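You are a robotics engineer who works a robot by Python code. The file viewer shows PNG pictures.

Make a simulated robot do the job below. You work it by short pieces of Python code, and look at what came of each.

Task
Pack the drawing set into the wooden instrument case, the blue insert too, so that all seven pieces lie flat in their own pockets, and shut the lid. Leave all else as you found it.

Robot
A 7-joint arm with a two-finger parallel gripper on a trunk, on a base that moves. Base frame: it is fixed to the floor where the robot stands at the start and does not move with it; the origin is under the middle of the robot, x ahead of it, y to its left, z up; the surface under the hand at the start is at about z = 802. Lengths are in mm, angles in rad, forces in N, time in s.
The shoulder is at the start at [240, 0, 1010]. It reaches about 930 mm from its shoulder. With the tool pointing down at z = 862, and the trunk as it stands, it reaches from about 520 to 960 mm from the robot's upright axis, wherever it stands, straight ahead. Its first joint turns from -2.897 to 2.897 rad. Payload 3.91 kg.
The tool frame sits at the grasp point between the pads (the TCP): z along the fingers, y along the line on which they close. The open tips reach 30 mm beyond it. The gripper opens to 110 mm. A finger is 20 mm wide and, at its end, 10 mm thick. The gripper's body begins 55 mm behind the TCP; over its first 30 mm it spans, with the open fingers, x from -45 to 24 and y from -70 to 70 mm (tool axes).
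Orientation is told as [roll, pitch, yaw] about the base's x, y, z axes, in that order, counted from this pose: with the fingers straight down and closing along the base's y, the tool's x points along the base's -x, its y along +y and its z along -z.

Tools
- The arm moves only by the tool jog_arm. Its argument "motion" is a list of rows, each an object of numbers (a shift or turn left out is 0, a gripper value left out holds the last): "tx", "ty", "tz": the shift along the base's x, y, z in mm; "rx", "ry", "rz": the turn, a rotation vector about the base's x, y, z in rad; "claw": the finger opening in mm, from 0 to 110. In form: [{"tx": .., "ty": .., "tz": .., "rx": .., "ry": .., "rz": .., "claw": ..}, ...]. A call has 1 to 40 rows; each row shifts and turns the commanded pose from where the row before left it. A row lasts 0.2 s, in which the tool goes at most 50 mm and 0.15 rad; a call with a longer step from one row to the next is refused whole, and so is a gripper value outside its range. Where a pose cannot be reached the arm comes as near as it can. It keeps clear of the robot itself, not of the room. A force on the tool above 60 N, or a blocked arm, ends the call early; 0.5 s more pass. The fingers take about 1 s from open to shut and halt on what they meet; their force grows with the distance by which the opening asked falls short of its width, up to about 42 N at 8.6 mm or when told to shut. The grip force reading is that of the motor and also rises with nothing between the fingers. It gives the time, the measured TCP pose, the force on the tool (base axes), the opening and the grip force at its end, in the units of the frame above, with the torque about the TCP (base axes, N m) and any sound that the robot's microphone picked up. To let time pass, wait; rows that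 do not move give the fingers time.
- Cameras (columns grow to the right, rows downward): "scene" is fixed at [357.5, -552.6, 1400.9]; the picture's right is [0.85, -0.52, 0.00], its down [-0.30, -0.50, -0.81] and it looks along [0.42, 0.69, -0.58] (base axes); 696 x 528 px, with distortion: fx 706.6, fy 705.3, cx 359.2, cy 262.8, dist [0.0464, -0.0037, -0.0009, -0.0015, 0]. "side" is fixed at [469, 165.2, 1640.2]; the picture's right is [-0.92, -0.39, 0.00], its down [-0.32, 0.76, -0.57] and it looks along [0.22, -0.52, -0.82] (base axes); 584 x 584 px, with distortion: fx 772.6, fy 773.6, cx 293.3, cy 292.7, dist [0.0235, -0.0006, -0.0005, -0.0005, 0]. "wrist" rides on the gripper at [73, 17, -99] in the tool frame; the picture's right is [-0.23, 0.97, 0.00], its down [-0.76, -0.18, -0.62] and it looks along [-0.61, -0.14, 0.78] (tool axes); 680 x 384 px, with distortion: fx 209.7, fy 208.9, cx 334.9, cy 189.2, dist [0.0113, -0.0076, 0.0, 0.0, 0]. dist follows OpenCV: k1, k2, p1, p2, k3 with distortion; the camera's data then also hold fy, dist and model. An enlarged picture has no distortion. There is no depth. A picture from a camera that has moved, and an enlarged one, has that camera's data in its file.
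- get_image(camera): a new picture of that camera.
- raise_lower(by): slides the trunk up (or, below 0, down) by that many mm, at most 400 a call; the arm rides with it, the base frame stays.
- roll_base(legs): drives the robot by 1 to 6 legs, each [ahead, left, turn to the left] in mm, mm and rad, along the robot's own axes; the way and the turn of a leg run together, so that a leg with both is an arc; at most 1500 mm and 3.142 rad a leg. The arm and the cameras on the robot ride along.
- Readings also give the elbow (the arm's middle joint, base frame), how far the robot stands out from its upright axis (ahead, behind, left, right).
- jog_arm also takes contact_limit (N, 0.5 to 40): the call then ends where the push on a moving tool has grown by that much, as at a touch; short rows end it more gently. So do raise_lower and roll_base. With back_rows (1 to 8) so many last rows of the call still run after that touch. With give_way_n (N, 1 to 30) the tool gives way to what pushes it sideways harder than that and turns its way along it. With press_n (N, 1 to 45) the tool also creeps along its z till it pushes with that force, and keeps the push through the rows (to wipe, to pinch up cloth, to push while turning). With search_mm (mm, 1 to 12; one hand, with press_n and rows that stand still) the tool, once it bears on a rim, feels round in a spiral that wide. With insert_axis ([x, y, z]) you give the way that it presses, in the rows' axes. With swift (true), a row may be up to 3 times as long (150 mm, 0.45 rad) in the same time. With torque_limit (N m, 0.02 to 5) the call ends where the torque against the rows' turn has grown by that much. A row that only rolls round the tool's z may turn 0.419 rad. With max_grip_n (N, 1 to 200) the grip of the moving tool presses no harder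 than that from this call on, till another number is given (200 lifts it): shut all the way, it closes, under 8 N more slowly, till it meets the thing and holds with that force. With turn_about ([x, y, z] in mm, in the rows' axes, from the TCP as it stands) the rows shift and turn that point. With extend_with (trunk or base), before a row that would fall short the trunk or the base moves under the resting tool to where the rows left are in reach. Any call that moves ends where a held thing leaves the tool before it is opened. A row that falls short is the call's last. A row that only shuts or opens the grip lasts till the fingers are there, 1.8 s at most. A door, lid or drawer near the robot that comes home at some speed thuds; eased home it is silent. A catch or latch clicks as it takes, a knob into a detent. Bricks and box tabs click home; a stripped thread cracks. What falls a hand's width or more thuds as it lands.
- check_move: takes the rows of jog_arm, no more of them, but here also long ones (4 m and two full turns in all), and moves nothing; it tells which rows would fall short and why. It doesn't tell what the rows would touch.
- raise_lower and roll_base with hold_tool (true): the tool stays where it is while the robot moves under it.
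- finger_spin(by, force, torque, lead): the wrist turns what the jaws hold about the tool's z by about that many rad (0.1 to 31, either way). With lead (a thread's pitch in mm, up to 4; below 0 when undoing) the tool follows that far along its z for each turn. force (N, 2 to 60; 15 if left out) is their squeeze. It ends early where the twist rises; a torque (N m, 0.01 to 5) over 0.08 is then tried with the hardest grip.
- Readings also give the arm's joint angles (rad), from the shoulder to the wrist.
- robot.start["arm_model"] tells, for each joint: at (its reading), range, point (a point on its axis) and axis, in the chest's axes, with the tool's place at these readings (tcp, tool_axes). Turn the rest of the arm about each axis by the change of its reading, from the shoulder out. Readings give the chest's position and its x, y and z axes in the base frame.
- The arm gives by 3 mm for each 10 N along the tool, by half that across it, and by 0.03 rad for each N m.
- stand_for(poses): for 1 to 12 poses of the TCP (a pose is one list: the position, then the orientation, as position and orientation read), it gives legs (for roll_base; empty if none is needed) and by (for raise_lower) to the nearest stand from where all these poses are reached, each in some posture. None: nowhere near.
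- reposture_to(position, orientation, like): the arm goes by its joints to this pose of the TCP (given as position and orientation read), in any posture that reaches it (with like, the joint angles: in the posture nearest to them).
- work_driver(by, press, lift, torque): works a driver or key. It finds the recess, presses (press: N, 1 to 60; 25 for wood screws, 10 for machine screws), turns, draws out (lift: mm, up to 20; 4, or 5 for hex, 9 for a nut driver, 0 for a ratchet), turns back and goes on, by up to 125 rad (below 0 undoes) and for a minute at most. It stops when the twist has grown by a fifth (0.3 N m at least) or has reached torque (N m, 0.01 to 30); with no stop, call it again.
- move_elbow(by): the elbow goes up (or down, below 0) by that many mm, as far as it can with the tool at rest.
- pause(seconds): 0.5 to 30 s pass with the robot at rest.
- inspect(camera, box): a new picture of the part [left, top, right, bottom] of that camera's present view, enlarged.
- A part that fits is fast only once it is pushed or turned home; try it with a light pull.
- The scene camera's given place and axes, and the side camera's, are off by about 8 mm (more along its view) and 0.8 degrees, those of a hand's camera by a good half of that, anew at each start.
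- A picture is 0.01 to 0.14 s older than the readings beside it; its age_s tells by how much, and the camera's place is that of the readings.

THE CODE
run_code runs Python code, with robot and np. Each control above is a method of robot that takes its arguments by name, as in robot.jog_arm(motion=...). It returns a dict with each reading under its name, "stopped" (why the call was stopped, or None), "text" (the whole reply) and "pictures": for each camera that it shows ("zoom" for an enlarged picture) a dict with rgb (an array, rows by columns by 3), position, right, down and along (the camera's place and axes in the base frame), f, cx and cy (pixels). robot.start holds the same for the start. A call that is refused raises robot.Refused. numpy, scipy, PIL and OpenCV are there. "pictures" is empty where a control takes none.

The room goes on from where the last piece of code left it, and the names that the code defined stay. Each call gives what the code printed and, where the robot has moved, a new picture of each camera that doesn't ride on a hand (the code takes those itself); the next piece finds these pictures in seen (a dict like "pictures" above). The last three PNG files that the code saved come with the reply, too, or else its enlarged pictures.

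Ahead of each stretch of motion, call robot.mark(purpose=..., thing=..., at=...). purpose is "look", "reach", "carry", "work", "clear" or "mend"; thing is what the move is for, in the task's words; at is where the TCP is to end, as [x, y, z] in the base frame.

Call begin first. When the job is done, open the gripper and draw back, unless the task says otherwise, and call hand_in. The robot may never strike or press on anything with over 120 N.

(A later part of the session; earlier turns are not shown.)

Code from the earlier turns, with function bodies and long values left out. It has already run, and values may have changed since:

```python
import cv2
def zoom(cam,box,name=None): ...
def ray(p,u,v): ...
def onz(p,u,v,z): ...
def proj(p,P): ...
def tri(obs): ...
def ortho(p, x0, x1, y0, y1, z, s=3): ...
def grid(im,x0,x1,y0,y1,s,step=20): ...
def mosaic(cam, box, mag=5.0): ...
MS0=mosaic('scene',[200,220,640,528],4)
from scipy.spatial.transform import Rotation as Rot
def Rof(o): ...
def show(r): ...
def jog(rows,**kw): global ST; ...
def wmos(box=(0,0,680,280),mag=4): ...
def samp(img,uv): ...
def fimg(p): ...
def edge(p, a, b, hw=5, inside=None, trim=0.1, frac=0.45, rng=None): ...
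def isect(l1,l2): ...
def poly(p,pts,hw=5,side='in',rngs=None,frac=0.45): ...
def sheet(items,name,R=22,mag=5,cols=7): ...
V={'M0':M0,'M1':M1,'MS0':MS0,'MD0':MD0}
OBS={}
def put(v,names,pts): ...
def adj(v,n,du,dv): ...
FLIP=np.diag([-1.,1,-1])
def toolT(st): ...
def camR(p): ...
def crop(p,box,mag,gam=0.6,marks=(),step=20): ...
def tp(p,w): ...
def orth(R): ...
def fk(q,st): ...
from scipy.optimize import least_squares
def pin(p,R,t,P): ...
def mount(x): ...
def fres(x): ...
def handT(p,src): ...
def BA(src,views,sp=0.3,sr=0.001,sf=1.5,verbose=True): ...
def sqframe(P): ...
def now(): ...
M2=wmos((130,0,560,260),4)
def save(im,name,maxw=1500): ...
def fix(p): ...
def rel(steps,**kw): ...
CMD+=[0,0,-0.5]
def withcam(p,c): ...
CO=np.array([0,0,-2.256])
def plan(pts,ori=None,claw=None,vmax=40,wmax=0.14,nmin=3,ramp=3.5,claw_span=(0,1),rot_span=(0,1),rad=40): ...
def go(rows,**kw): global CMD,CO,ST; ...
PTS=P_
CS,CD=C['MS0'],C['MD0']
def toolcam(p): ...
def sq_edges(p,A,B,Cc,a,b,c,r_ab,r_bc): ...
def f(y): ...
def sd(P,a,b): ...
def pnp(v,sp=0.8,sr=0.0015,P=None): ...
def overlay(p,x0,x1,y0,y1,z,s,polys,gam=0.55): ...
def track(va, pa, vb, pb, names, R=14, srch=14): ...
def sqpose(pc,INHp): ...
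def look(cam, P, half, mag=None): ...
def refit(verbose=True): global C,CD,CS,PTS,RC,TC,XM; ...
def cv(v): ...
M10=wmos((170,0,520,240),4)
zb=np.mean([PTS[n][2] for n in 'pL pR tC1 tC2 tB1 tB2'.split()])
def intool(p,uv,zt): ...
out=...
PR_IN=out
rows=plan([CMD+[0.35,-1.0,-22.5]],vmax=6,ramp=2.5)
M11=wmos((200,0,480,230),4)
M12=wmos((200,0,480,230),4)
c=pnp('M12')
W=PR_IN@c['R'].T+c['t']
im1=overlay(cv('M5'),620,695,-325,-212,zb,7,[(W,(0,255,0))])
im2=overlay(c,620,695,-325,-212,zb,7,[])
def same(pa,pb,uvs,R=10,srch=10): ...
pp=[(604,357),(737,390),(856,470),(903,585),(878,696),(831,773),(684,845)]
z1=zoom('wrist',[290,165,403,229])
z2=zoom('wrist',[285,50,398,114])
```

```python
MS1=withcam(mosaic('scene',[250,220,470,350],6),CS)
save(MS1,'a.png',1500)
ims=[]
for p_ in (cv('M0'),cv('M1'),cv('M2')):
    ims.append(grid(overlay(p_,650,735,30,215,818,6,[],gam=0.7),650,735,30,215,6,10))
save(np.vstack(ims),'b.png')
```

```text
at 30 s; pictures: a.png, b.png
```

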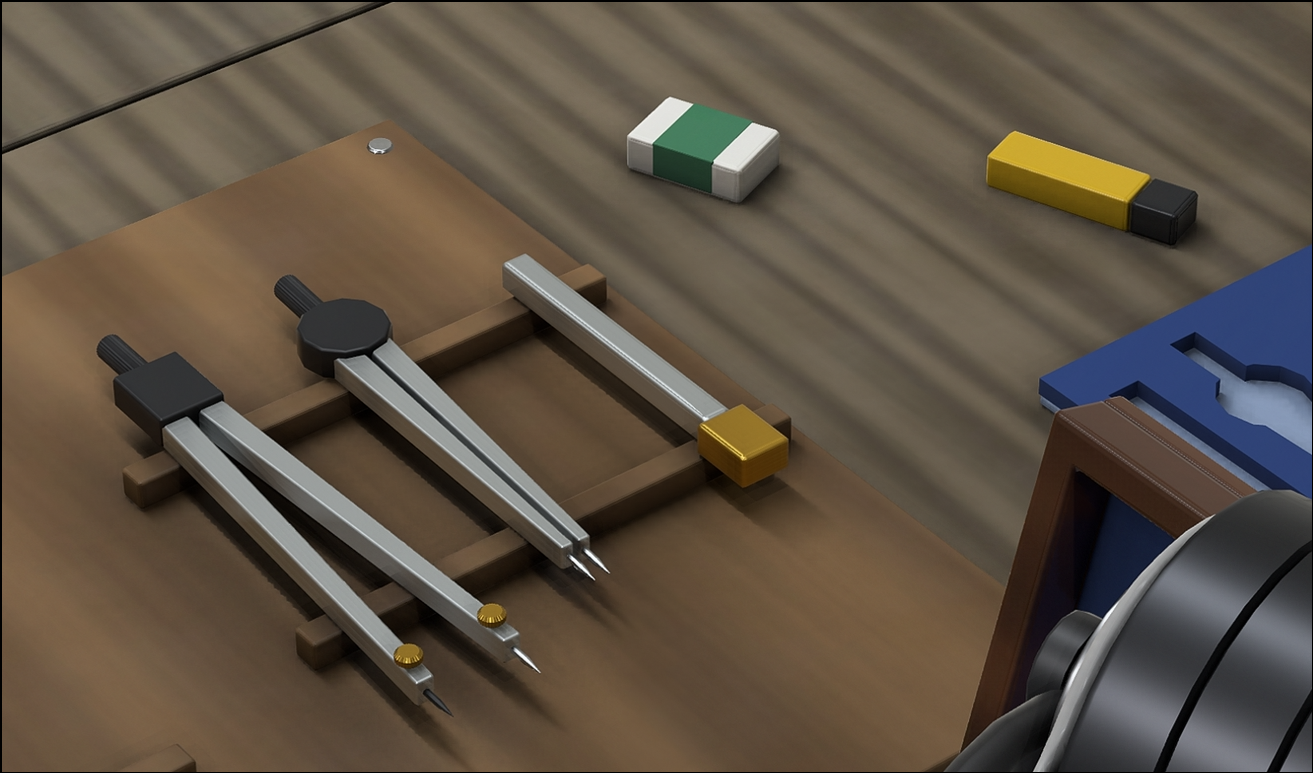

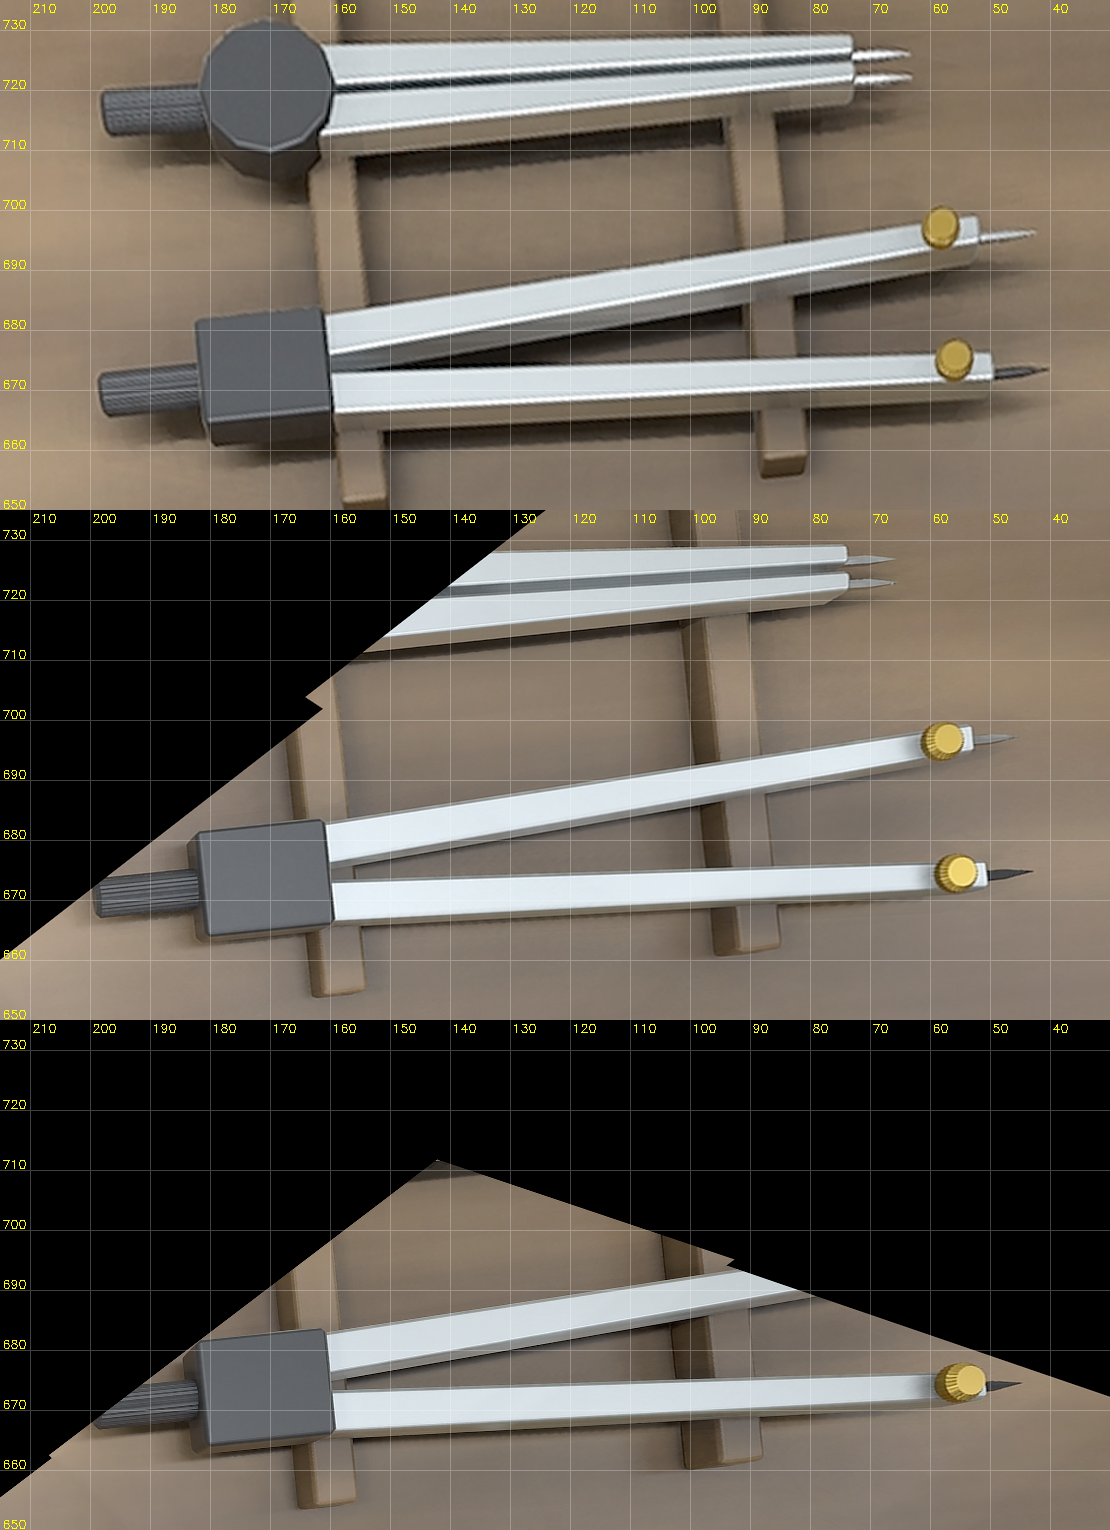

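```python
robot.mark(purpose='clear',thing='protractor',at=[637,-270,890])
r=go([dict(claw=18,ty=0.5),dict(tz=0),dict(tz=1.5),dict(tz=4)])
OFF=np.array([2.0,1.0,-0.5])
GC=np.array([673.7,171.0,819]); yawc=np.radians(5.7-90)
hov=np.array([GC[0],GC[1],872])-OFF
rows=plan([[CMD[0]-8,CMD[1],895],[612,-90,905],[645,90,900],hov+[0,0,15],hov],[0,0,yawc],claw=28,claw_span=(0.3,1),vmax=40)
print(robot.check_move(motion=rows)['text'])
robot.mark(purpose='reach',thing='compass',at=[674,171,845])
r=go(rows)
M13=wmos((220,30,600,250),4); V['M13']=M13
save(M13,'a.png',1800)
zs=look('side',[640,-215,811],110); save(zs,'b.png')
```

```text
{'stopped': None, 'clock': 32.1, 'position': [638.1, -269.6, 847.0], 'orientation': [0.001, 0.004, -1.475], 'ft_force': [-0.2, 0.7, 0.4], 'ft_torque': [-0.03, -0.06, -0.03], 'opening': 17.9, 'gripper_force': 0.0, 'elbow': [289.7, -356.8, 1012.7], 'joint angles': [1.531, 1.581, -1.457, 1.876, -1.524, 1.676, -1.318]}
["joints allow a turn about the tool's z of: [4.363, -1.571]"]
rows 4 CMD [ 637.01 -270.01  847.2 ] [    0.       0.   -1474.78] | read-CMD [ 1.09  0.41 -0.2 ] [ 1.    4.   -0.22] | cam-CMD [2.48 1.96 0.2 ] [-1.27  4.46 -1.49]
every row is in reach
{'stopped': None, 'clock': 35.8, 'position': [670.5, 171.3, 873.5], 'orientation': [0.002, 0.002, -1.475], 'ft_force': [0.0, 0.4, -0.3], 'ft_torque': [0.05, 0.02, 0.01], 'opening': 28.0, 'gripper_force': 0.2, 'elbow': [550.8, -172.0, 1071.8], 'joint angles': [0.6, 1.747, -1.511, 1.929, -1.386, 1.56, -0.333]}
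["joints allow a turn about the tool's z of: [3.491, -2.618]"]
rows 17 CMD [671.7 170.  872.5] [    0.       0.   -1471.31] | read-CMD [-1.2  1.3  1. ] [ 2.    2.   -3.69] | cam-CMD [ 1.02  1.64 -0.65] [ 1.55  3.09 -4.47]
at 36 s; pictures: scene, side, a.png, b.png
```

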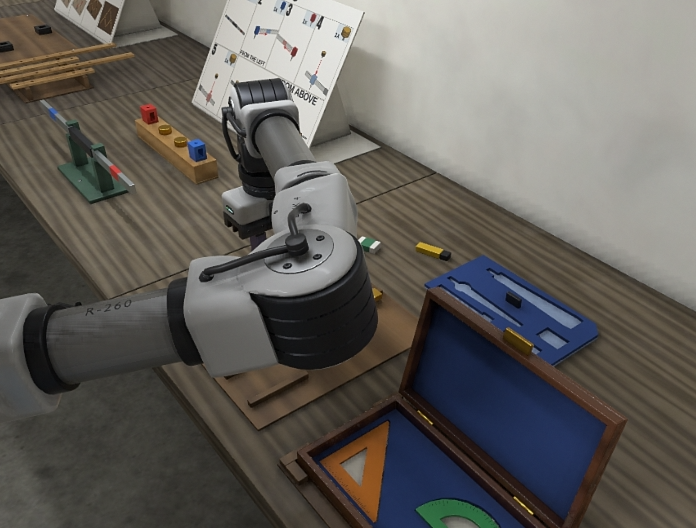

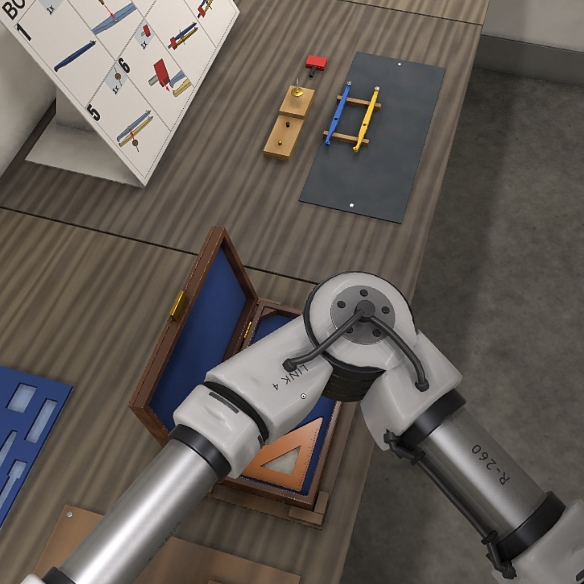

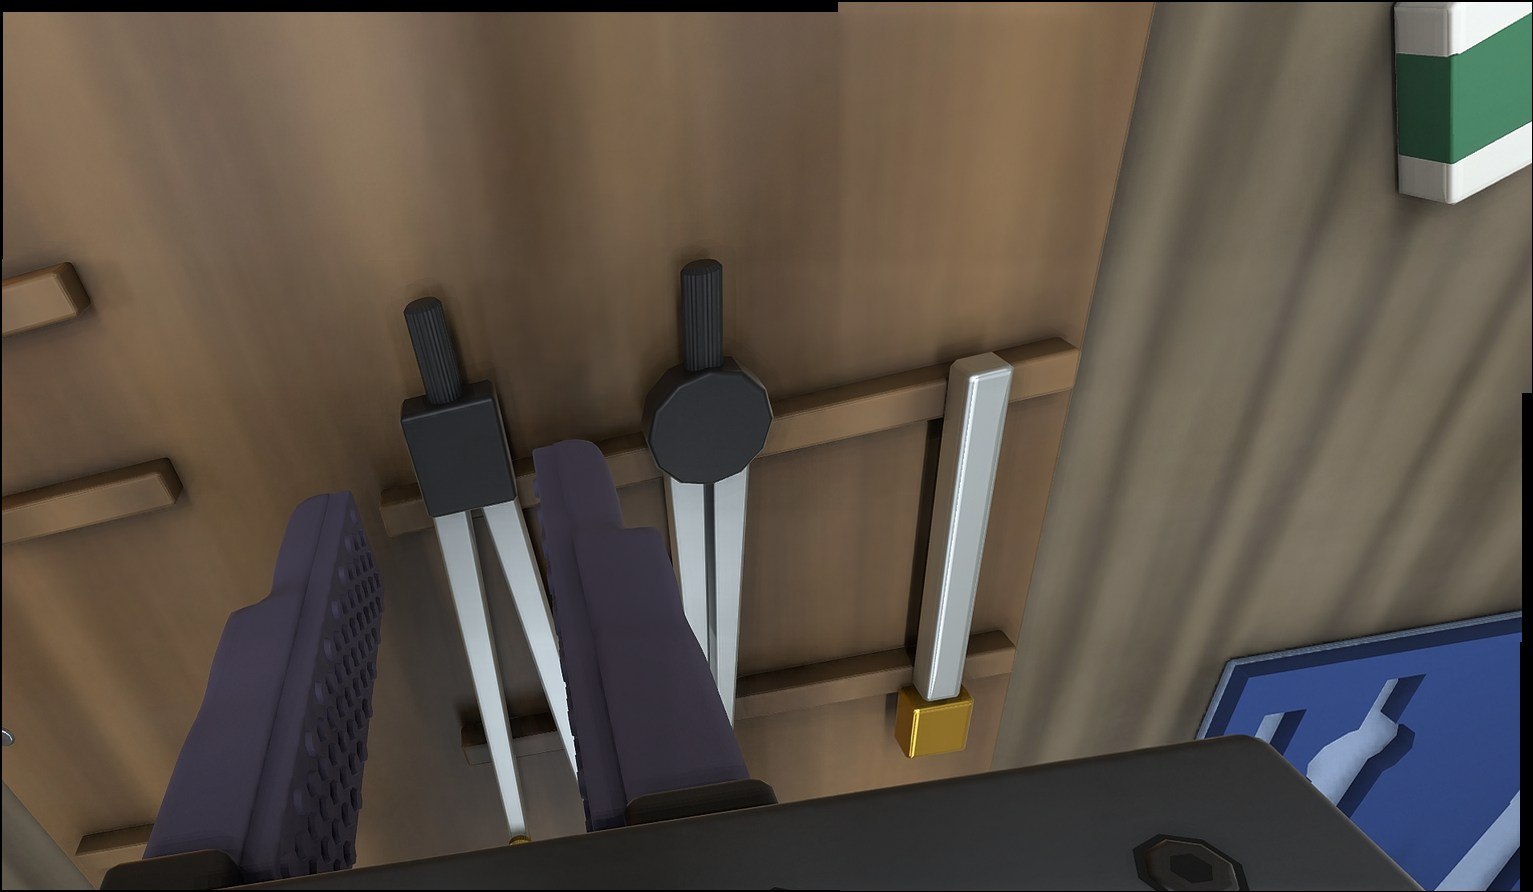

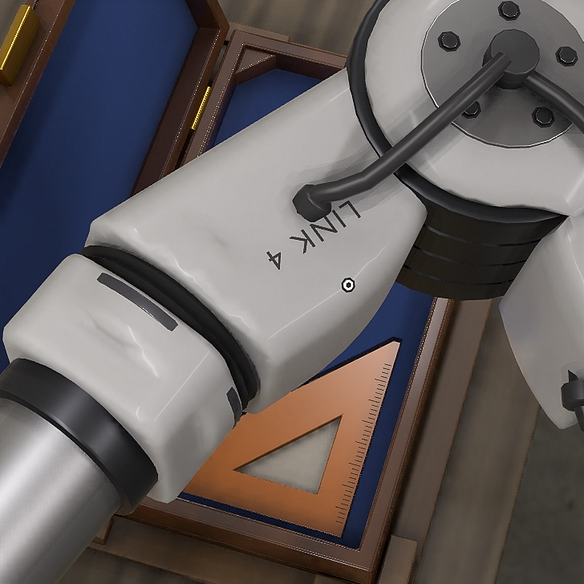

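```python
c=fix(M13)
def fromortho(p,X,Y,z): return proj(p,[X,Y,z])[0]
hp=poly(M13,[(402,420),(494,394),(516,497),(427,519)],hw=4,side=None); print(hp)
print([onz(c,*u,819) for u in hp])
for v,pts in (('M1',[(1364,137),(1423,47),(1497,121),(1437,202)]),('M2',[(1196,156),(1311,2),(1420,124),(1307,257)])):
    q=poly(V[v],pts,hw=4,side=None); print(v,[onz(cv(v),*u,819) for u in q])
save(grid(overlay(c,650,800,70,215,818,7,[],gam=0.7),650,800,70,215,7,10),'a.png')
save(look('scene',[640,-235,811],75),'b.png')
```

```text
[[399.36 419.63]
 [496.83 396.53]
 [519.75 498.58]
 [429.74 518.24]]
[array([664.05, 180.87, 819.  ]), array([681.97, 182.69, 819.  ]), array([684.11, 161.9 , 819.  ]), array([666.25, 160.08, 819.  ])]
M1 [array([664.19, 180.42, 819.  ]), array([681.34, 182.16, 819.  ]), array([683.45, 161.21, 819.  ]), array([666.33, 159.46, 819.  ])]
M2 [array([664.23, 180.39, 819.  ]), array([681.33, 182.12, 819.  ]), array([683.46, 161.23, 819.  ]), array([666.36, 159.5 , 819.  ])]
at 36 s; pictures: a.png, b.png
```

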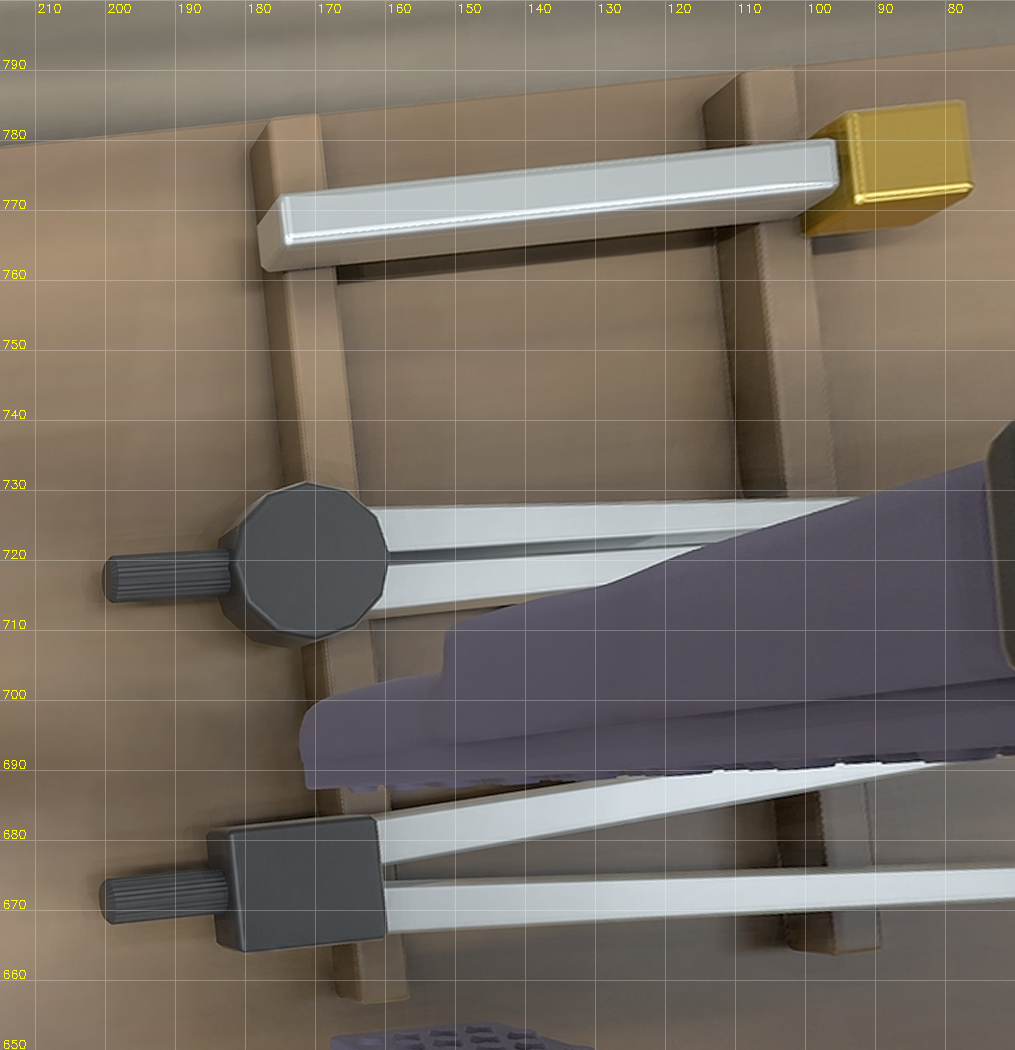

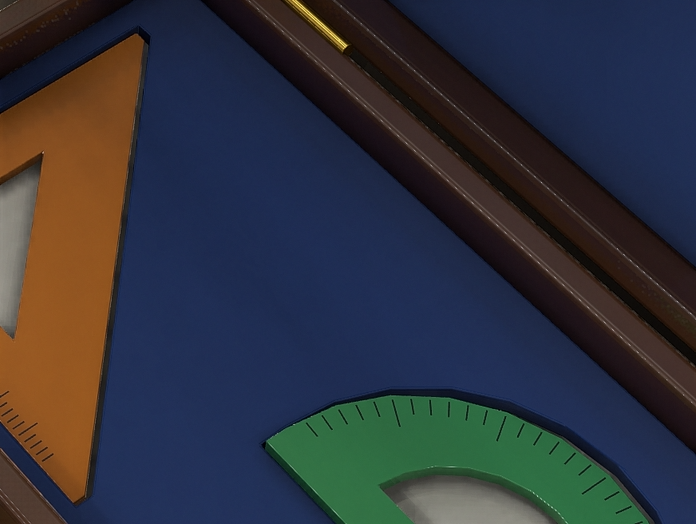

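```python
rows=plan([CMD+[0.8,-0.2,-27.0]],[0,0,CO[2]+0.002],vmax=8,ramp=2)
r=go(rows+[dict(tz=0),dict(claw=0),dict(tz=0),dict(tz=0)],max_grip_n=25)
M14=wmos((250,60,420,250),5); V['M14']=M14
save(crop(M14,(0,0,M14['rgb'].shape[1],M14['rgb'].shape[0]),1,gam=0.7,step=100),'a.png',1800)
MSc=withcam(MS0,CS)
print([onz(MSc,*u,807) for u in [(1137,197),(1151,190),(1198,206),(1165,223),(1521,403),(1472,432),(1127,139),(1570,411),(1578,455)]])
```

```text
{'stopped': None, 'clock': 38.6, 'position': [673.3, 170.4, 845.3], 'orientation': [0.0, 0.001, -1.465], 'ft_force': [0.4, 0.2, 0.3], 'ft_torque': [-0.02, -0.01, 0.0], 'opening': 17.0, 'gripper_force': 22.8, 'elbow': [555.7, -171.9, 1059.9], 'joint angles': [0.6, 1.714, -1.562, 1.936, -1.435, 1.525, -0.342]}
['mean force: [-0.07, -0.04, 0.04]', "joints allow a turn about the tool's z of: [3.491, -2.618]"]
rows 10 CMD [672.5 169.8 845.5] [    0.       0.   -1469.31] | read-CMD [ 0.8  0.6 -0.2] [0.   1.   4.31] | cam-CMD [ 1.92  0.77 -1.6 ] [1.45 2.35 3.05]
[array([954.57,  59.61, 807.  ]), array([961.84,  60.33, 807.  ]), array([969.85,  43.47, 807.  ]), array([952.65,  41.69, 807.  ]), array([986.45, -99.05, 807.  ]), array([ 961.7 , -101.22,  807.  ]), array([975.92,  90.86, 807.  ]), array([ 997.17, -110.56,  807.  ]), array([ 982.54, -127.66,  807.  ])]
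at 39 s; pictures: scene, side, a.png
```

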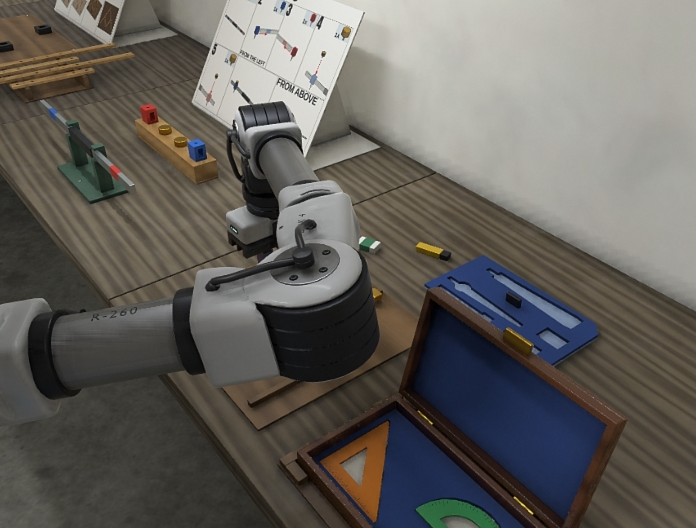

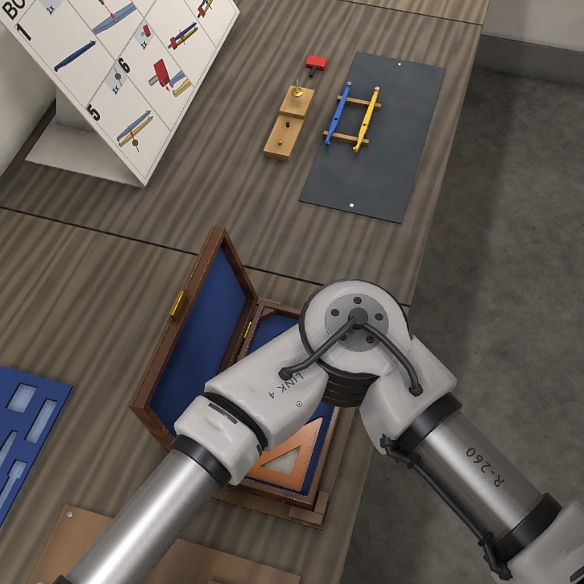

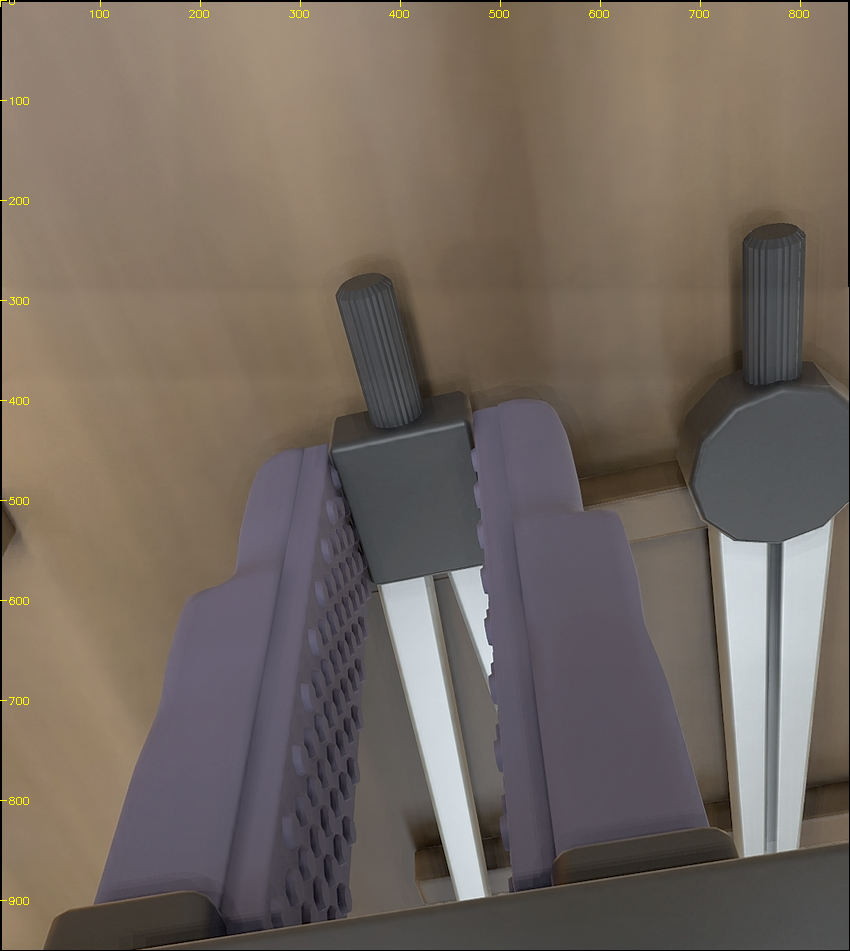

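```python
rows=plan([CMD+[0,0,48],[915,52,893]],[0,0,np.radians(5.66-90)],vmax=36)
rest=[dict(tx=44,ty=-22,tz=-30),dict(tz=-25)]
print(robot.check_move(motion=rows+rest)['text'])
robot.mark(purpose='carry',thing='compass',at=[960,30,839])
r=go(rows)
M15=wmos((160,30,560,260),4); V['M15']=M15
save(crop(M15,(0,0,M15['rgb'].shape[1],M15['rgb'].shape[0]),1,gam=0.8,step=100),'a.png',1800)
```

```text
every row is in reach
{'stopped': None, 'clock': 41.5, 'position': [915.8, 53.0, 892.3], 'orientation': [0.003, -0.001, -1.472], 'ft_force': [-0.3, 0.6, -0.1], 'ft_torque': [0.01, 0.01, 0.01], 'opening': 17.0, 'gripper_force': 22.9, 'elbow': [586.6, -94.3, 1062.0], 'joint angles': [0.36, 1.712, -1.576, 0.867, -1.459, 1.656, -1.155]}
["joints allow a turn about the tool's z of: [4.189, -1.745]"]
rows 13 CMD [915.  52. 893.] [    0.     0. -1472.] | read-CMD [ 0.8  1.  -0.7] [ 3. -1.  0.] | cam-CMD [ 2.74  0.6  -0.4 ] [ 1.87  0.93 -1.5 ]
at 42 s; pictures: scene, side, a.png
```

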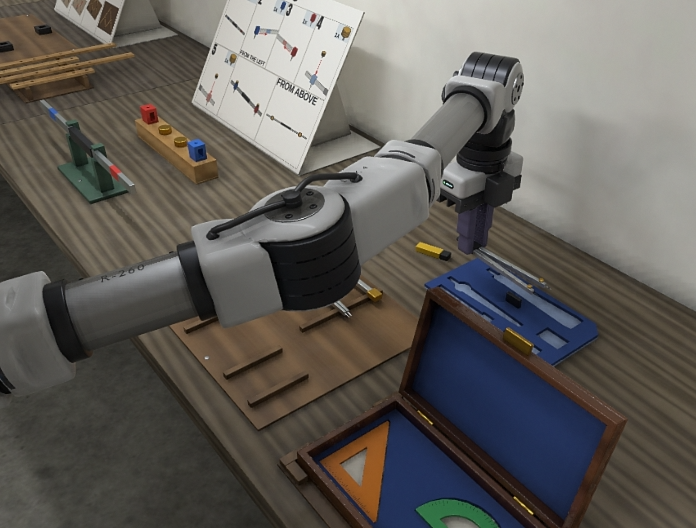

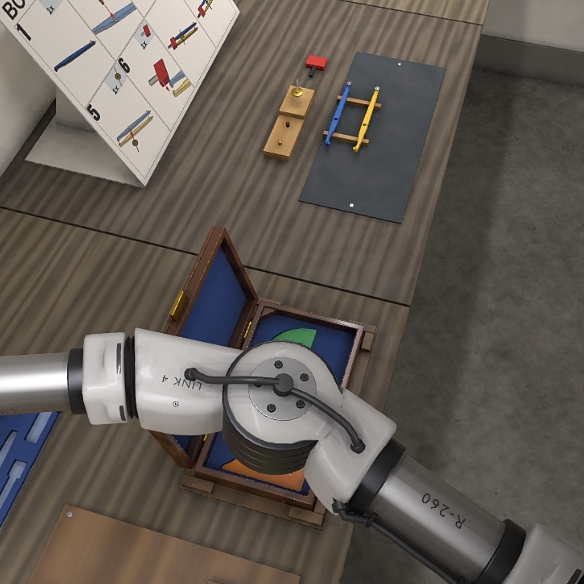

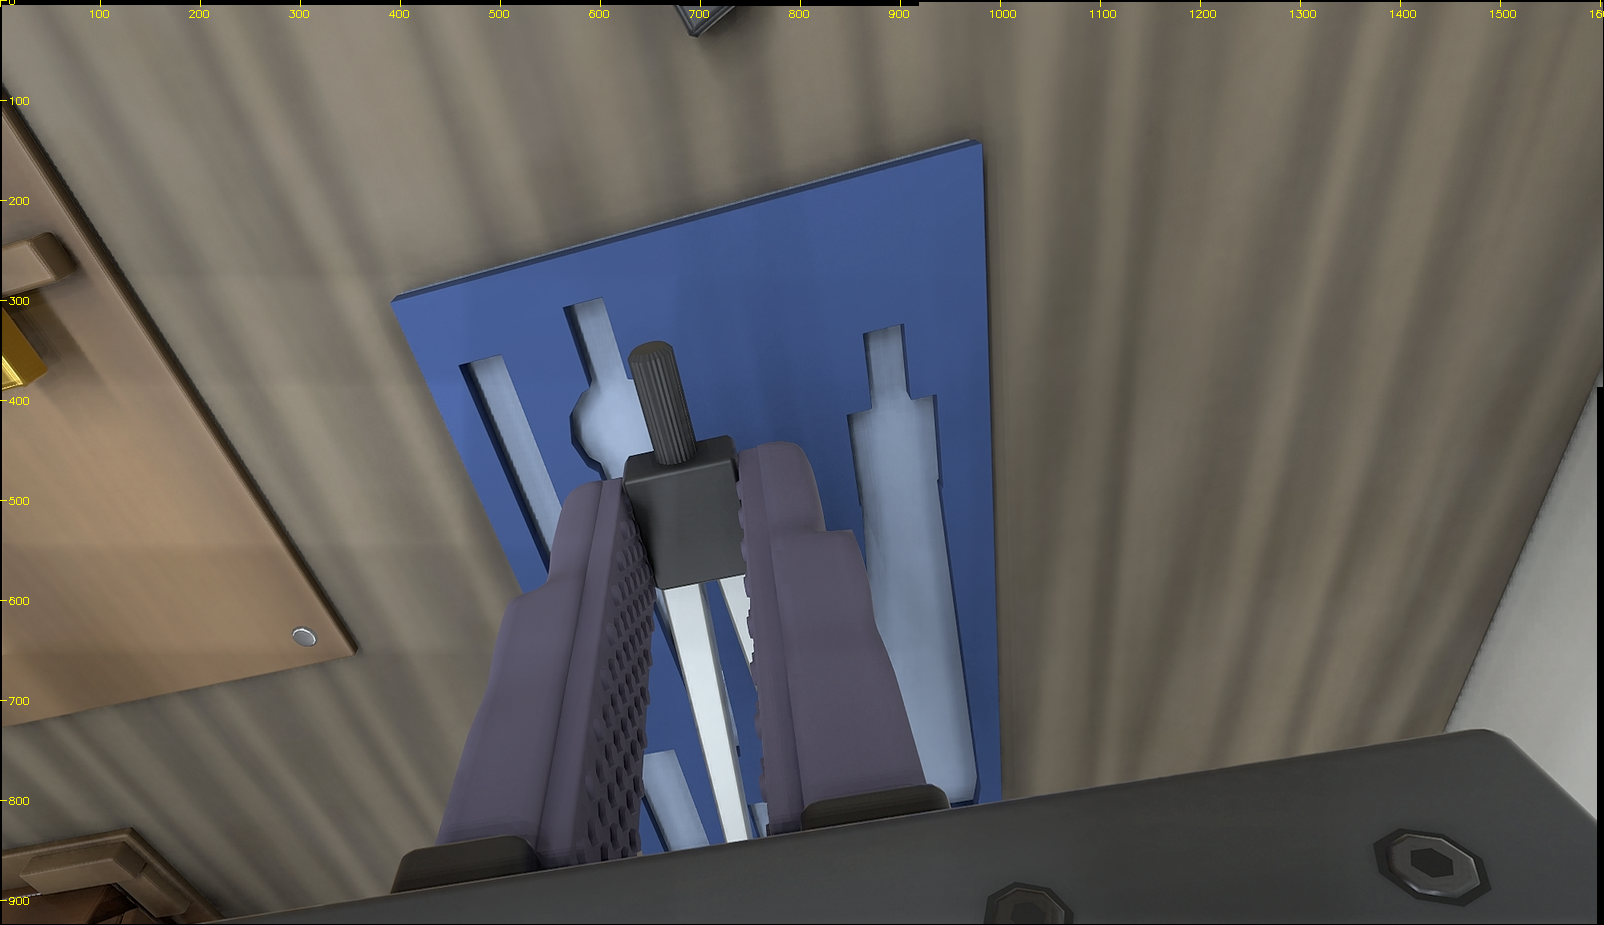

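```python
put('M15','iNL iFL dv1 dv3 b1 b2 k1 k2 k3 k4 k5 l1 pinF',[(391,302),(982,144),(563,307),(603,297),(459,366),(501,354),(863,333),(904,323),(936,394),(847,415),(978,803),(675,750),(304,637)])
put('MS0','iFL dv3 k1 k2 k3 k4 k5 k6 b2',[(1127,139),(996,223),(1137,197),(1151,190),(1198,206),(1165,223),(1521,403),(1472,432),(958,256)])
put('M0','b1 b2 dv3 l0 l1 l2 l3',[(1254,996),(1258,1007),(1281,1034),(1032,1048),(1043,1065),(957,1087),(939,1069)])
put('M13','iNL b1 b2 dv1 dv3',[(1234,667),(1265,715),(1305,710),(1390,679),(1425,674)])
put('MD0','l0 l1 l2 l3',[(110,700),(72,690),(138,565),(173,574)])
new='iFL dv3 k1 k2 k3 k4 k5 k6 b1 b2 l0 l1 l2 l3'.split()
sheet([(v+' '+n,V[v],q) for (v,n),q in OBS.items() if v in('M15','M13') or n in new],'a.png',R=16,mag=5,cols=10)
```

```text
at 42 s; pictures: a.png
```

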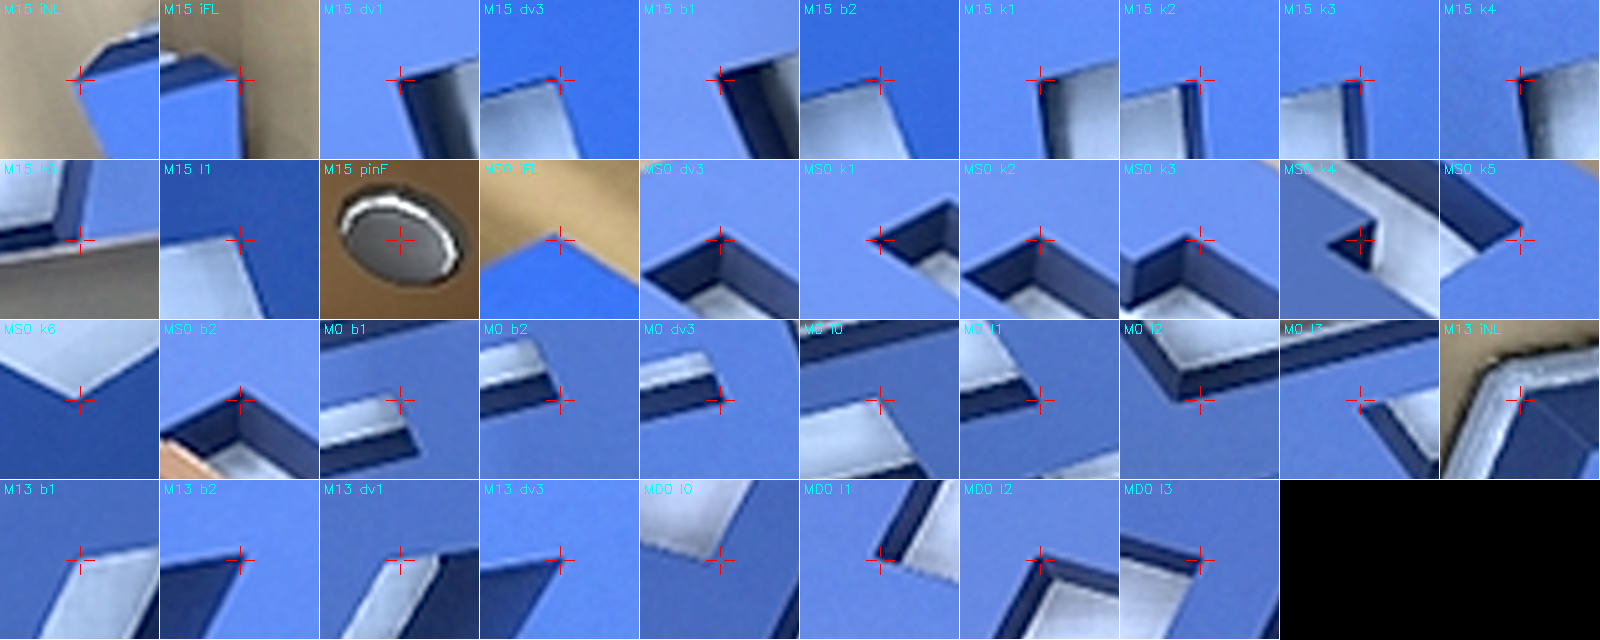

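```python
for v,d in {'M15':dict(iNL=(-.6,0),iFL=(-.4,-.6),dv1=(-.6,0),dv3=(-.6,-.6),b1=(-.6,-.4),b2=(0,.4),k1=(-.4,.2),k2=(-.4,0),k4=(-.4,-.6),l1=(-1,-.6),pinF=(-.4,1)),
 'MS0':dict(iFL=(-.6,-1),dv3=(.2,-1.4),k1=(-1.6,0),k2=(0,-.8),k3=(-1.6,-1),k4=(-7,1),k5=(.2,-3),k6=(0,-.4),b2=(0,-1.6)),
 'M0':dict(b1=(-1,-.6),b2=(-.4,-1.2),l0=(-.6,-.4),l1=(0,.4),l2=(-4.4,0),l3=(-.6,1)),'M13':dict(b1=(-.4,0),dv1=(-1,-.4)),'MD0':dict(l0=(-2,0),l1=(-1,0),l2=(0,-1))}.items():
    for n,q in d.items(): adj(v,n,*q)
del OBS[('M13','iNL')]
for k_ in [('M12','tB1'),('M12','tB2')]: OBS.pop(k_,None)
VIEWS=['M0','M1','M2','M3','M5','M6','M7','M8','M9','M10','M13','M15','MS0','MD0']
refit()
INS='iNL iFL iNR dv1 dv3 dv2 b1 b2 k1 k2 k3 k4 k5 l0 l1 l2 l3 e1 e2 e3 e4'.split()
print({n:PTS[n].round(1).tolist() for n in INS})
c=cv('M15'); print(c['t'],c['t']-CMD,Rot.from_matrix(c['R']@FLIP).as_euler('xyz')*1000)
zi=np.mean([PTS[n][2] for n in INS]); print(zi, onz(cv('MS0'),*OBS[('MS0','k6')],zi))
# compass in the hand
hp=poly(M15,[(625,476),(736,455),(760,573),(661,589)],hw=3,side=None,rngs=[(.1,.9),(.05,.2),(.3,.9),(.1,.9)])
for zt in (25,26): print(zt,intool(M15,[(625,476),(736,455),(661,589)],zt))
l_1=edge(M15,(663,590),(728,842),hw=4,inside=(715,720)); l_2=edge(M15,(699,584),(748,840),hw=4,inside=(705,720)); print(intool(M15,l_1,26.5),intool(M15,l_2,26.5))
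zc=look('scene',[923,-10,852],50); save(zc,'a.png')
print(same(M14,M15,[(335,450),(380,583),(400,580)]))
```

```text
cam cost 114.0 rot [-0.02 -0.02  0.37] t [ 0.66 -1.05  9.02] cam in tool [ 68.08  16.55 -91.29] fing [ 9.6   0.77 32.08] fres 0.55
   M0 rms 0.54 max 1.4 mrad [-0.6  -0.11 -0.97] mm [ 0.96 -0.36  0.84]
   M1 rms 0.38 max 0.7 mrad [0.16 0.46 1.01] mm [-0.05  0.19 -0.25]
   M2 rms 0.56 max 1.5 mrad [-0.04 -0.17 -1.99] mm [-0.1  -0.83 -0.5 ]
   M3 rms 0.33 max 0.6 mrad [-0.07 -0.16  1.12] mm [0.29 0.82 0.45]
   M5 rms 0.72 max 1.8 mrad [ 0.32  0.52 -0.08] mm [-0.87  0.03 -0.21]
   M6 rms 0.25 max 0.5 mrad [-0.24 -0.3   0.64] mm [-0.53 -0.47 -1.29]
   M7 rms 0.21 max 0.3 mrad [-0.14 -0.04  0.12] mm [ 0.49 -0.53  0.1 ]
   M8 rms 0.27 max 0.6 mrad [0.31 0.07 0.17] mm [-0.36  0.7  -0.69]
   M9 rms 0.14 max 0.3 mrad [ 0.1  -0.03  0.43] mm [ 0.31 -0.33 -0.06]
   M10 rms 0.64 max 1.4 mrad [ 0.12 -0.11 -0.24] mm [-0.05  0.64  1.3 ]
   M13 rms 0.65 max 1.1 mrad [-0.21 -0.17 -0.21] mm [ 0.02 -0.47  0.4 ]
   M15 rms 0.35 max 0.9 mrad [ 0.03 -0.38 -0.15] mm [-0.08  0.83 -0.05]
   MS0 rms 0.66 max 3.5 mrad [ 9.89 -3.41 -4.94] mm [ 0.28 -5.48  5.16]
   MD0 rms 0.72 max 2.6 mrad [ 6.98  1.98 -5.12] mm [ 1.19 -5.79 -2.27]
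{'iNL': [858.7, 79.2, 806.0], 'iFL': [976.6, 91.4, 806.3], 'iNR': [879.9, -137.6, 806.7], 'dv1': [893.5, 73.6, 806.4], 'dv3': [901.7, 74.3, 806.3], 'dv2': [915.6, -62.5, 806.0], 'b1': [868.5, 64.8, 806.4], 'b2': [877.9, 65.7, 806.3], 'k1': [954.3, 59.6, 806.4], 'k2': [962.8, 60.6, 806.3], 'k3': [970.1, 44.1, 806.3], 'k4': [950.4, 42.2, 806.5], 'k5': [989.2, -97.2, 804.9], 'l0': [880.7, -58.9, 806.0], 'l1': [895.9, -57.1, 806.4], 'l2': [901.8, -112.5, 805.7], 'l3': [886.5, -114.2, 805.7], 'e1': [915.3, -85.4, 806.3], 'e2': [918.8, -120.7, 806.6], 'e3': [942.7, -118.0, 805.9], 'e4': [938.5, -82.8, 806.4]}
[917.66  53.43 892.55] [ 2.66  1.43 -0.45] [    2.25     0.92 -1473.65]
806.1879326992718 [ 962.29 -101.24  806.19]
25 [[11.99 -8.01 25.  ]
 [11.44  9.24 25.  ]
 [-9.67 -8.12 25.  ]]
26 [[ 11.51  -8.22  26.  ]
 [ 10.95   9.17  26.  ]
 [-10.34  -8.33  26.  ]]
[[-10.95  -8.07  26.5 ]
 [-80.25 -11.96  26.5 ]] [[-11.18  -2.09  26.5 ]
 [-80.59  -7.45  26.5 ]]
[[ 9.39 -2.09  0.59]
 [ 0.09  0.06  0.92]
 [ 4.6  -1.07  1.  ]]
at 42 s; pictures: a.png
```

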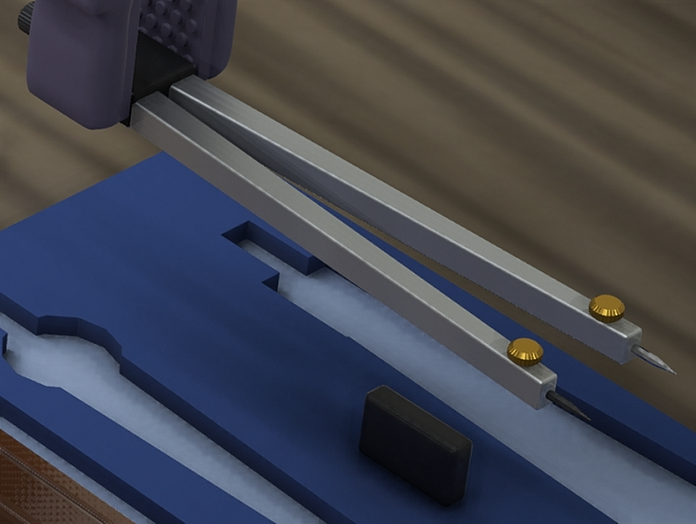

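```python
def wedge(p,A,B,z,inside=None,**kw):
    # edge near the world segment A-B at height z, given back in the world
    a,b=proj(p,[[*A,z],[*B,z]]); ins=None if inside is None else proj(p,[*inside,z])[0]
    l=edge(p,a,b,inside=ins,**kw); return np.array([onz(p,*u,z) for u in l])
def xat(l,y): return l[0][0]+(l[1][0]-l[0][0])*(y-l[0][1])/(l[1][1]-l[0][1])
for v in ('M1','M2','M13'):
    p_=cv(v); E=[wedge(p_,(666.7,159),(671.3,70),818,(671.5,115),hw=4),wedge(p_,(672.9,159),(675.8,70),818,(671.5,115),hw=4)]
    print(v,[(round(xat(l,159),2),round(xat(l,70),2)) for l in E])
p_=cv('M1'); E2=[wedge(p_,(676.5,160),(692.5,70),818,(687,115),hw=4),wedge(p_,(682.7,161),(696.9,70),818,(687,115),hw=4)]
print([(round(xat(l,160),2),round(xat(l,70),2)) for l in E2]); print({n:PTS[n] for n in ('lead','needle','scr1','scr2')})
hd=np.array([onz(cv('M2'),*u,819) for u in poly(M2,[(1196,156),(1311,2),(1420,124),(1307,257)],hw=4,side=None)]); hc=hd.mean(0)
tipm=(PTS['lead']+PTS['needle'])/2; ax=(hc-tipm)[:2]; ax/=np.linalg.norm(ax); print(hc,tipm,np.degrees(np.arctan2(ax[1],ax[0])))
# compass frame = like the tool frame: x toward the stem, y to base +x, z down, origin head top centre
RK=np.array([[ax[0],ax[1],0],[ax[1],-ax[0],0],[0,0,-1]]).T
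K=lambda P:(np.array(P)-hc)@RK
print('head',K(hd),'legs',[K(l) for l in E],[K(l) for l in E2],'tips',K(PTS['lead']),K(PTS['needle']),K(PTS['scr1']),K(PTS['scr2']))
c=cv('M15')
KP={n:K(PTS[n]) for n in ('lead','needle','scr1','scr2')}; su={'lead':(588,419),'needle':(677,373),'scr1':(526,348),'scr2':(607,305)}
KE=[K(l) for l in E]
def dline(l,U):
    t=(l[1]-l[0]); t=t/np.linalg.norm(t); return (U-l[0])@np.array([-t[1],t[0]])
e_h=edge(M15,(661,589),(745,575),hw=3,rng=(0.08,0.4)); e_b=edge(M15,(627,476),(734,456),hw=3)
def f(y,ws=1):
    Q=Rot.from_rotvec(y[:3]).as_matrix(); T=lambda P:np.atleast_2d(P)@Q.T+y[3:]
    r=[dline(proj(toolcam(M15),T(KE[0])),l_1),dline(proj(toolcam(M15),T(KE[1])),l_2),dline(proj(toolcam(M15),T(K(hd)[2:4])),e_h[:1]+(e_h[1]-e_h[0])*0.25),[y[4]/0.1,y[0]/0.005,(y[5]-25.5)/0.7]]
    r+=[(proj(zc,T(KP[n])@c['R'].T+c['t'])[0]-su[n])*0.3*ws for n in su]
    return np.concatenate(r)
for ws in (0.01,1):
    s=least_squares(f,[0,0,0,0.5,0,25.5],args=(ws,),x_scale=[1e-3]*3+[1]*3); print(s.x[:3]*1000,s.x[3:],s.fun)
KIN=s.x
# pocket axis
kp0=(PTS['k1']+PTS['k2'])/2; kp1=(PTS['k3']+PTS['k4'])/2; k5=onz(cv('MS0'),*OBS[('MS0','k5')],zi); k6=onz(cv('MS0'),*OBS[('MS0','k6')],zi); kp2=(k5+k6)/2
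print(kp0,kp1,kp2,k5,onz(c,*OBS[('M15','k5')],zi),np.degrees(np.arctan2(*(kp0-kp2)[1::-1])),np.linalg.norm(kp0-kp2),np.linalg.norm(kp1-kp2))
print('insert edge',np.degrees(np.arctan2(*(PTS['iFL']-PTS['iNL'])[1::-1])),np.degrees(np.arctan2(*(PTS['iNL']-PTS['iNR'])[1::-1])))
l=edge(M15,(982,150),(1001,790),hw=4,inside=(900,400)); l3=np.array([onz(c,*u,zi) for u in l]); print(l3,np.degrees(np.arctan2(*(l3[0]-l3[1])[1::-1])))
```

```text
M1 [(np.float64(666.73), np.float64(671.41)), (np.float64(672.94), np.float64(675.67))]
M2 [(np.float64(666.92), np.float64(671.53)), (np.float64(672.93), np.float64(675.62))]
M13 [(np.float64(667.07), np.float64(671.79)), (np.float64(673.17), np.float64(675.93))]
[(np.float64(676.48), np.float64(692.18)), (np.float64(682.71), np.float64(696.43))]
{'lead': array([675.69,  39.49, 813.98]), 'needle': array([698.46,  41.93, 814.17]), 'scr1': array([674.48,  56.21, 819.69]), 'scr2': array([696.56,  58.37, 819.72])}
[673.9  170.78 819.  ] [687.07  40.71 814.07] 95.78177988101478
head [[ 10.5   -8.6    0.  ]
 [ 10.49   8.59   0.  ]
 [-10.5    8.6    0.  ]
 [-10.49  -8.59   0.  ]] legs [array([[-10.99,  -7.98,   1.  ],
       [-99.95, -12.25,   1.  ]]), array([[ -11.63,   -1.91,    1.  ],
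       [-100.45,   -8.13,    1.  ]])] [array([[ -10.99,    1.47,    1.  ],
       [-102.21,    8.03,    1.  ]]), array([[ -10.6 ,    7.62,    1.  ],
       [-102.66,   12.26,    1.  ]])] tips [-130.8   -11.45    5.02] [-130.66   11.45    4.83] [-114.04  -10.97   -0.69] [-114.12   11.22   -0.72]
[ 0.02 10.9   9.52] [ 0.16 -0.01 25.42] [-0.19 -0.01  0.47 -0.04 -0.03 -0.14  0.   -0.12  0.    0.03 -0.01  0.02 -0.    0.02  0.    0.02]
[ 0.15 -1.06  7.94] [ 0.37  0.   25.29] [-0.33 -0.26  0.41  0.02 -0.18  0.    0.03 -0.31  0.71  0.2  -0.64 -0.28  0.01  0.23  0.51  0.02]
[958.52  60.1  806.36] [960.25  43.13 806.4 ] [975.2  -99.71 806.19] [988.11 -98.18 806.19] [988.58 -95.52 806.19] 95.9564007764326 160.67982564286316 143.62376127792078
insert edge 5.869083257189406 95.60212365576666
[[976.73  90.27 806.19]
 [995.27 -90.23 806.19]] 95.86678040220953
at 42 s; pictures: none, as the robot has not moved
```

```python
OFF=np.array([2.4,1.3,-0.4])
tgK=np.array([961.47,31.3,844.2])
rows=plan([tgK-OFF+[0,0,24],tgK-OFF],[0,0,-1.4585],vmax=14,ramp=3,rad=20,rot_span=(0,0.6))
print(robot.check_move(motion=rows)['text'])
r=go(rows)
def locate(v,names,ref='M15',box=(170,10,480,250),R=8,srch=16,mag=4):
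    V[v]=wmos(box,mag); track(ref,cv(ref),v,fix(V[v]),names,R=R,srch=srch); return pnp(v)
c16=locate('M16',['iNL','iFL','dv1','dv3','b1','b2'])
def toworld(c,pose,P): return (np.atleast_2d(P)@Rot.from_rotvec(pose[:3]).as_matrix().T+pose[3:])@c['R'].T+c['t']
KOUT=np.array([(28,-3.25),(28,3.25),(10.5,3.25),(10.5,8.75),(-10.5,8.75),(-10.5,7.9),(-120,13.2),(-130.7,11.45),(-130.7,-11.45),(-120,-13.2),(-10.5,-7.9),(-10.5,-8.75),(10.5,-8.75),(10.5,-3.25)]); KOUT=np.c_[KOUT,np.full(len(KOUT),10.)]
def rep(c,pose,P0,ang,pts):
    a=np.array([np.cos(ang),np.sin(ang)]); n=np.array([a[1],-a[0]]); W=toworld(c,pose,pts)
    print('along/across/z',np.c_[(W[:,:2]-P0[:2])@a,(W[:,:2]-P0[:2])@n,W[:,2]].round(2).tolist())
rep(c16,KIN,np.array([961.44,31.6]),np.radians(95.87),[(0,0,10),(-130.7,0,9)])
W=toworld(c16,KIN,KOUT)
save(np.vstack([overlay(cv('M15'),940,1000,-110,70,zi,8,[(W,(255,0,0))]),overlay(c16,940,1000,-110,70,zi,8,[(W,(255,0,0))])]),'a.png',1500)
save(look('scene',[968,-20,810],55),'b.png')
```

```text
every row is in reach
{'stopped': None, 'clock': 44.1, 'position': [959.4, 32.2, 844.1], 'orientation': [0.002, 0.002, -1.455], 'ft_force': [0.8, 0.4, -0.2], 'ft_torque': [0.01, 0.02, -0.03], 'opening': 17.0, 'gripper_force': 23.1, 'elbow': [601.4, -14.5, 1033.1], 'joint angles': [0.141, 1.632, -1.62, 0.368, -1.503, 1.609, -1.459]}
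["joints allow a turn about the tool's z of: [4.538, -1.571]"]
rows 10 CMD [959.07  30.   844.6 ] [    0.      0.  -1458.5] | read-CMD [ 0.33  2.2  -0.5 ] [2.  2.  3.5] | cam-CMD [ 2.37  1.7  -1.81] [-0.23  1.63  1.47]
iNL 0.2 -16 4 | iFL 0.91 -1 -2 | dv1 0.99 2 -2 | dv3 0.8 2 0 | b1 1.0 2 -2 | b2 0.88 3 -1 | 
M16 hand [961.38  31.63 843.4 ] -CMD [ 2.31  1.63 -1.2 ] [   -0.3      1.7  -1458.04] res [ 0.4  0.4  1.3  0.  -0.7 -0.1  0.4 -0.2 -1.4 -0.1]
along/across/z [[0.46, -0.07, 808.11], [-130.24, 0.24, 809.03]]
at 44 s; pictures: scene, side, a.png, b.png
```

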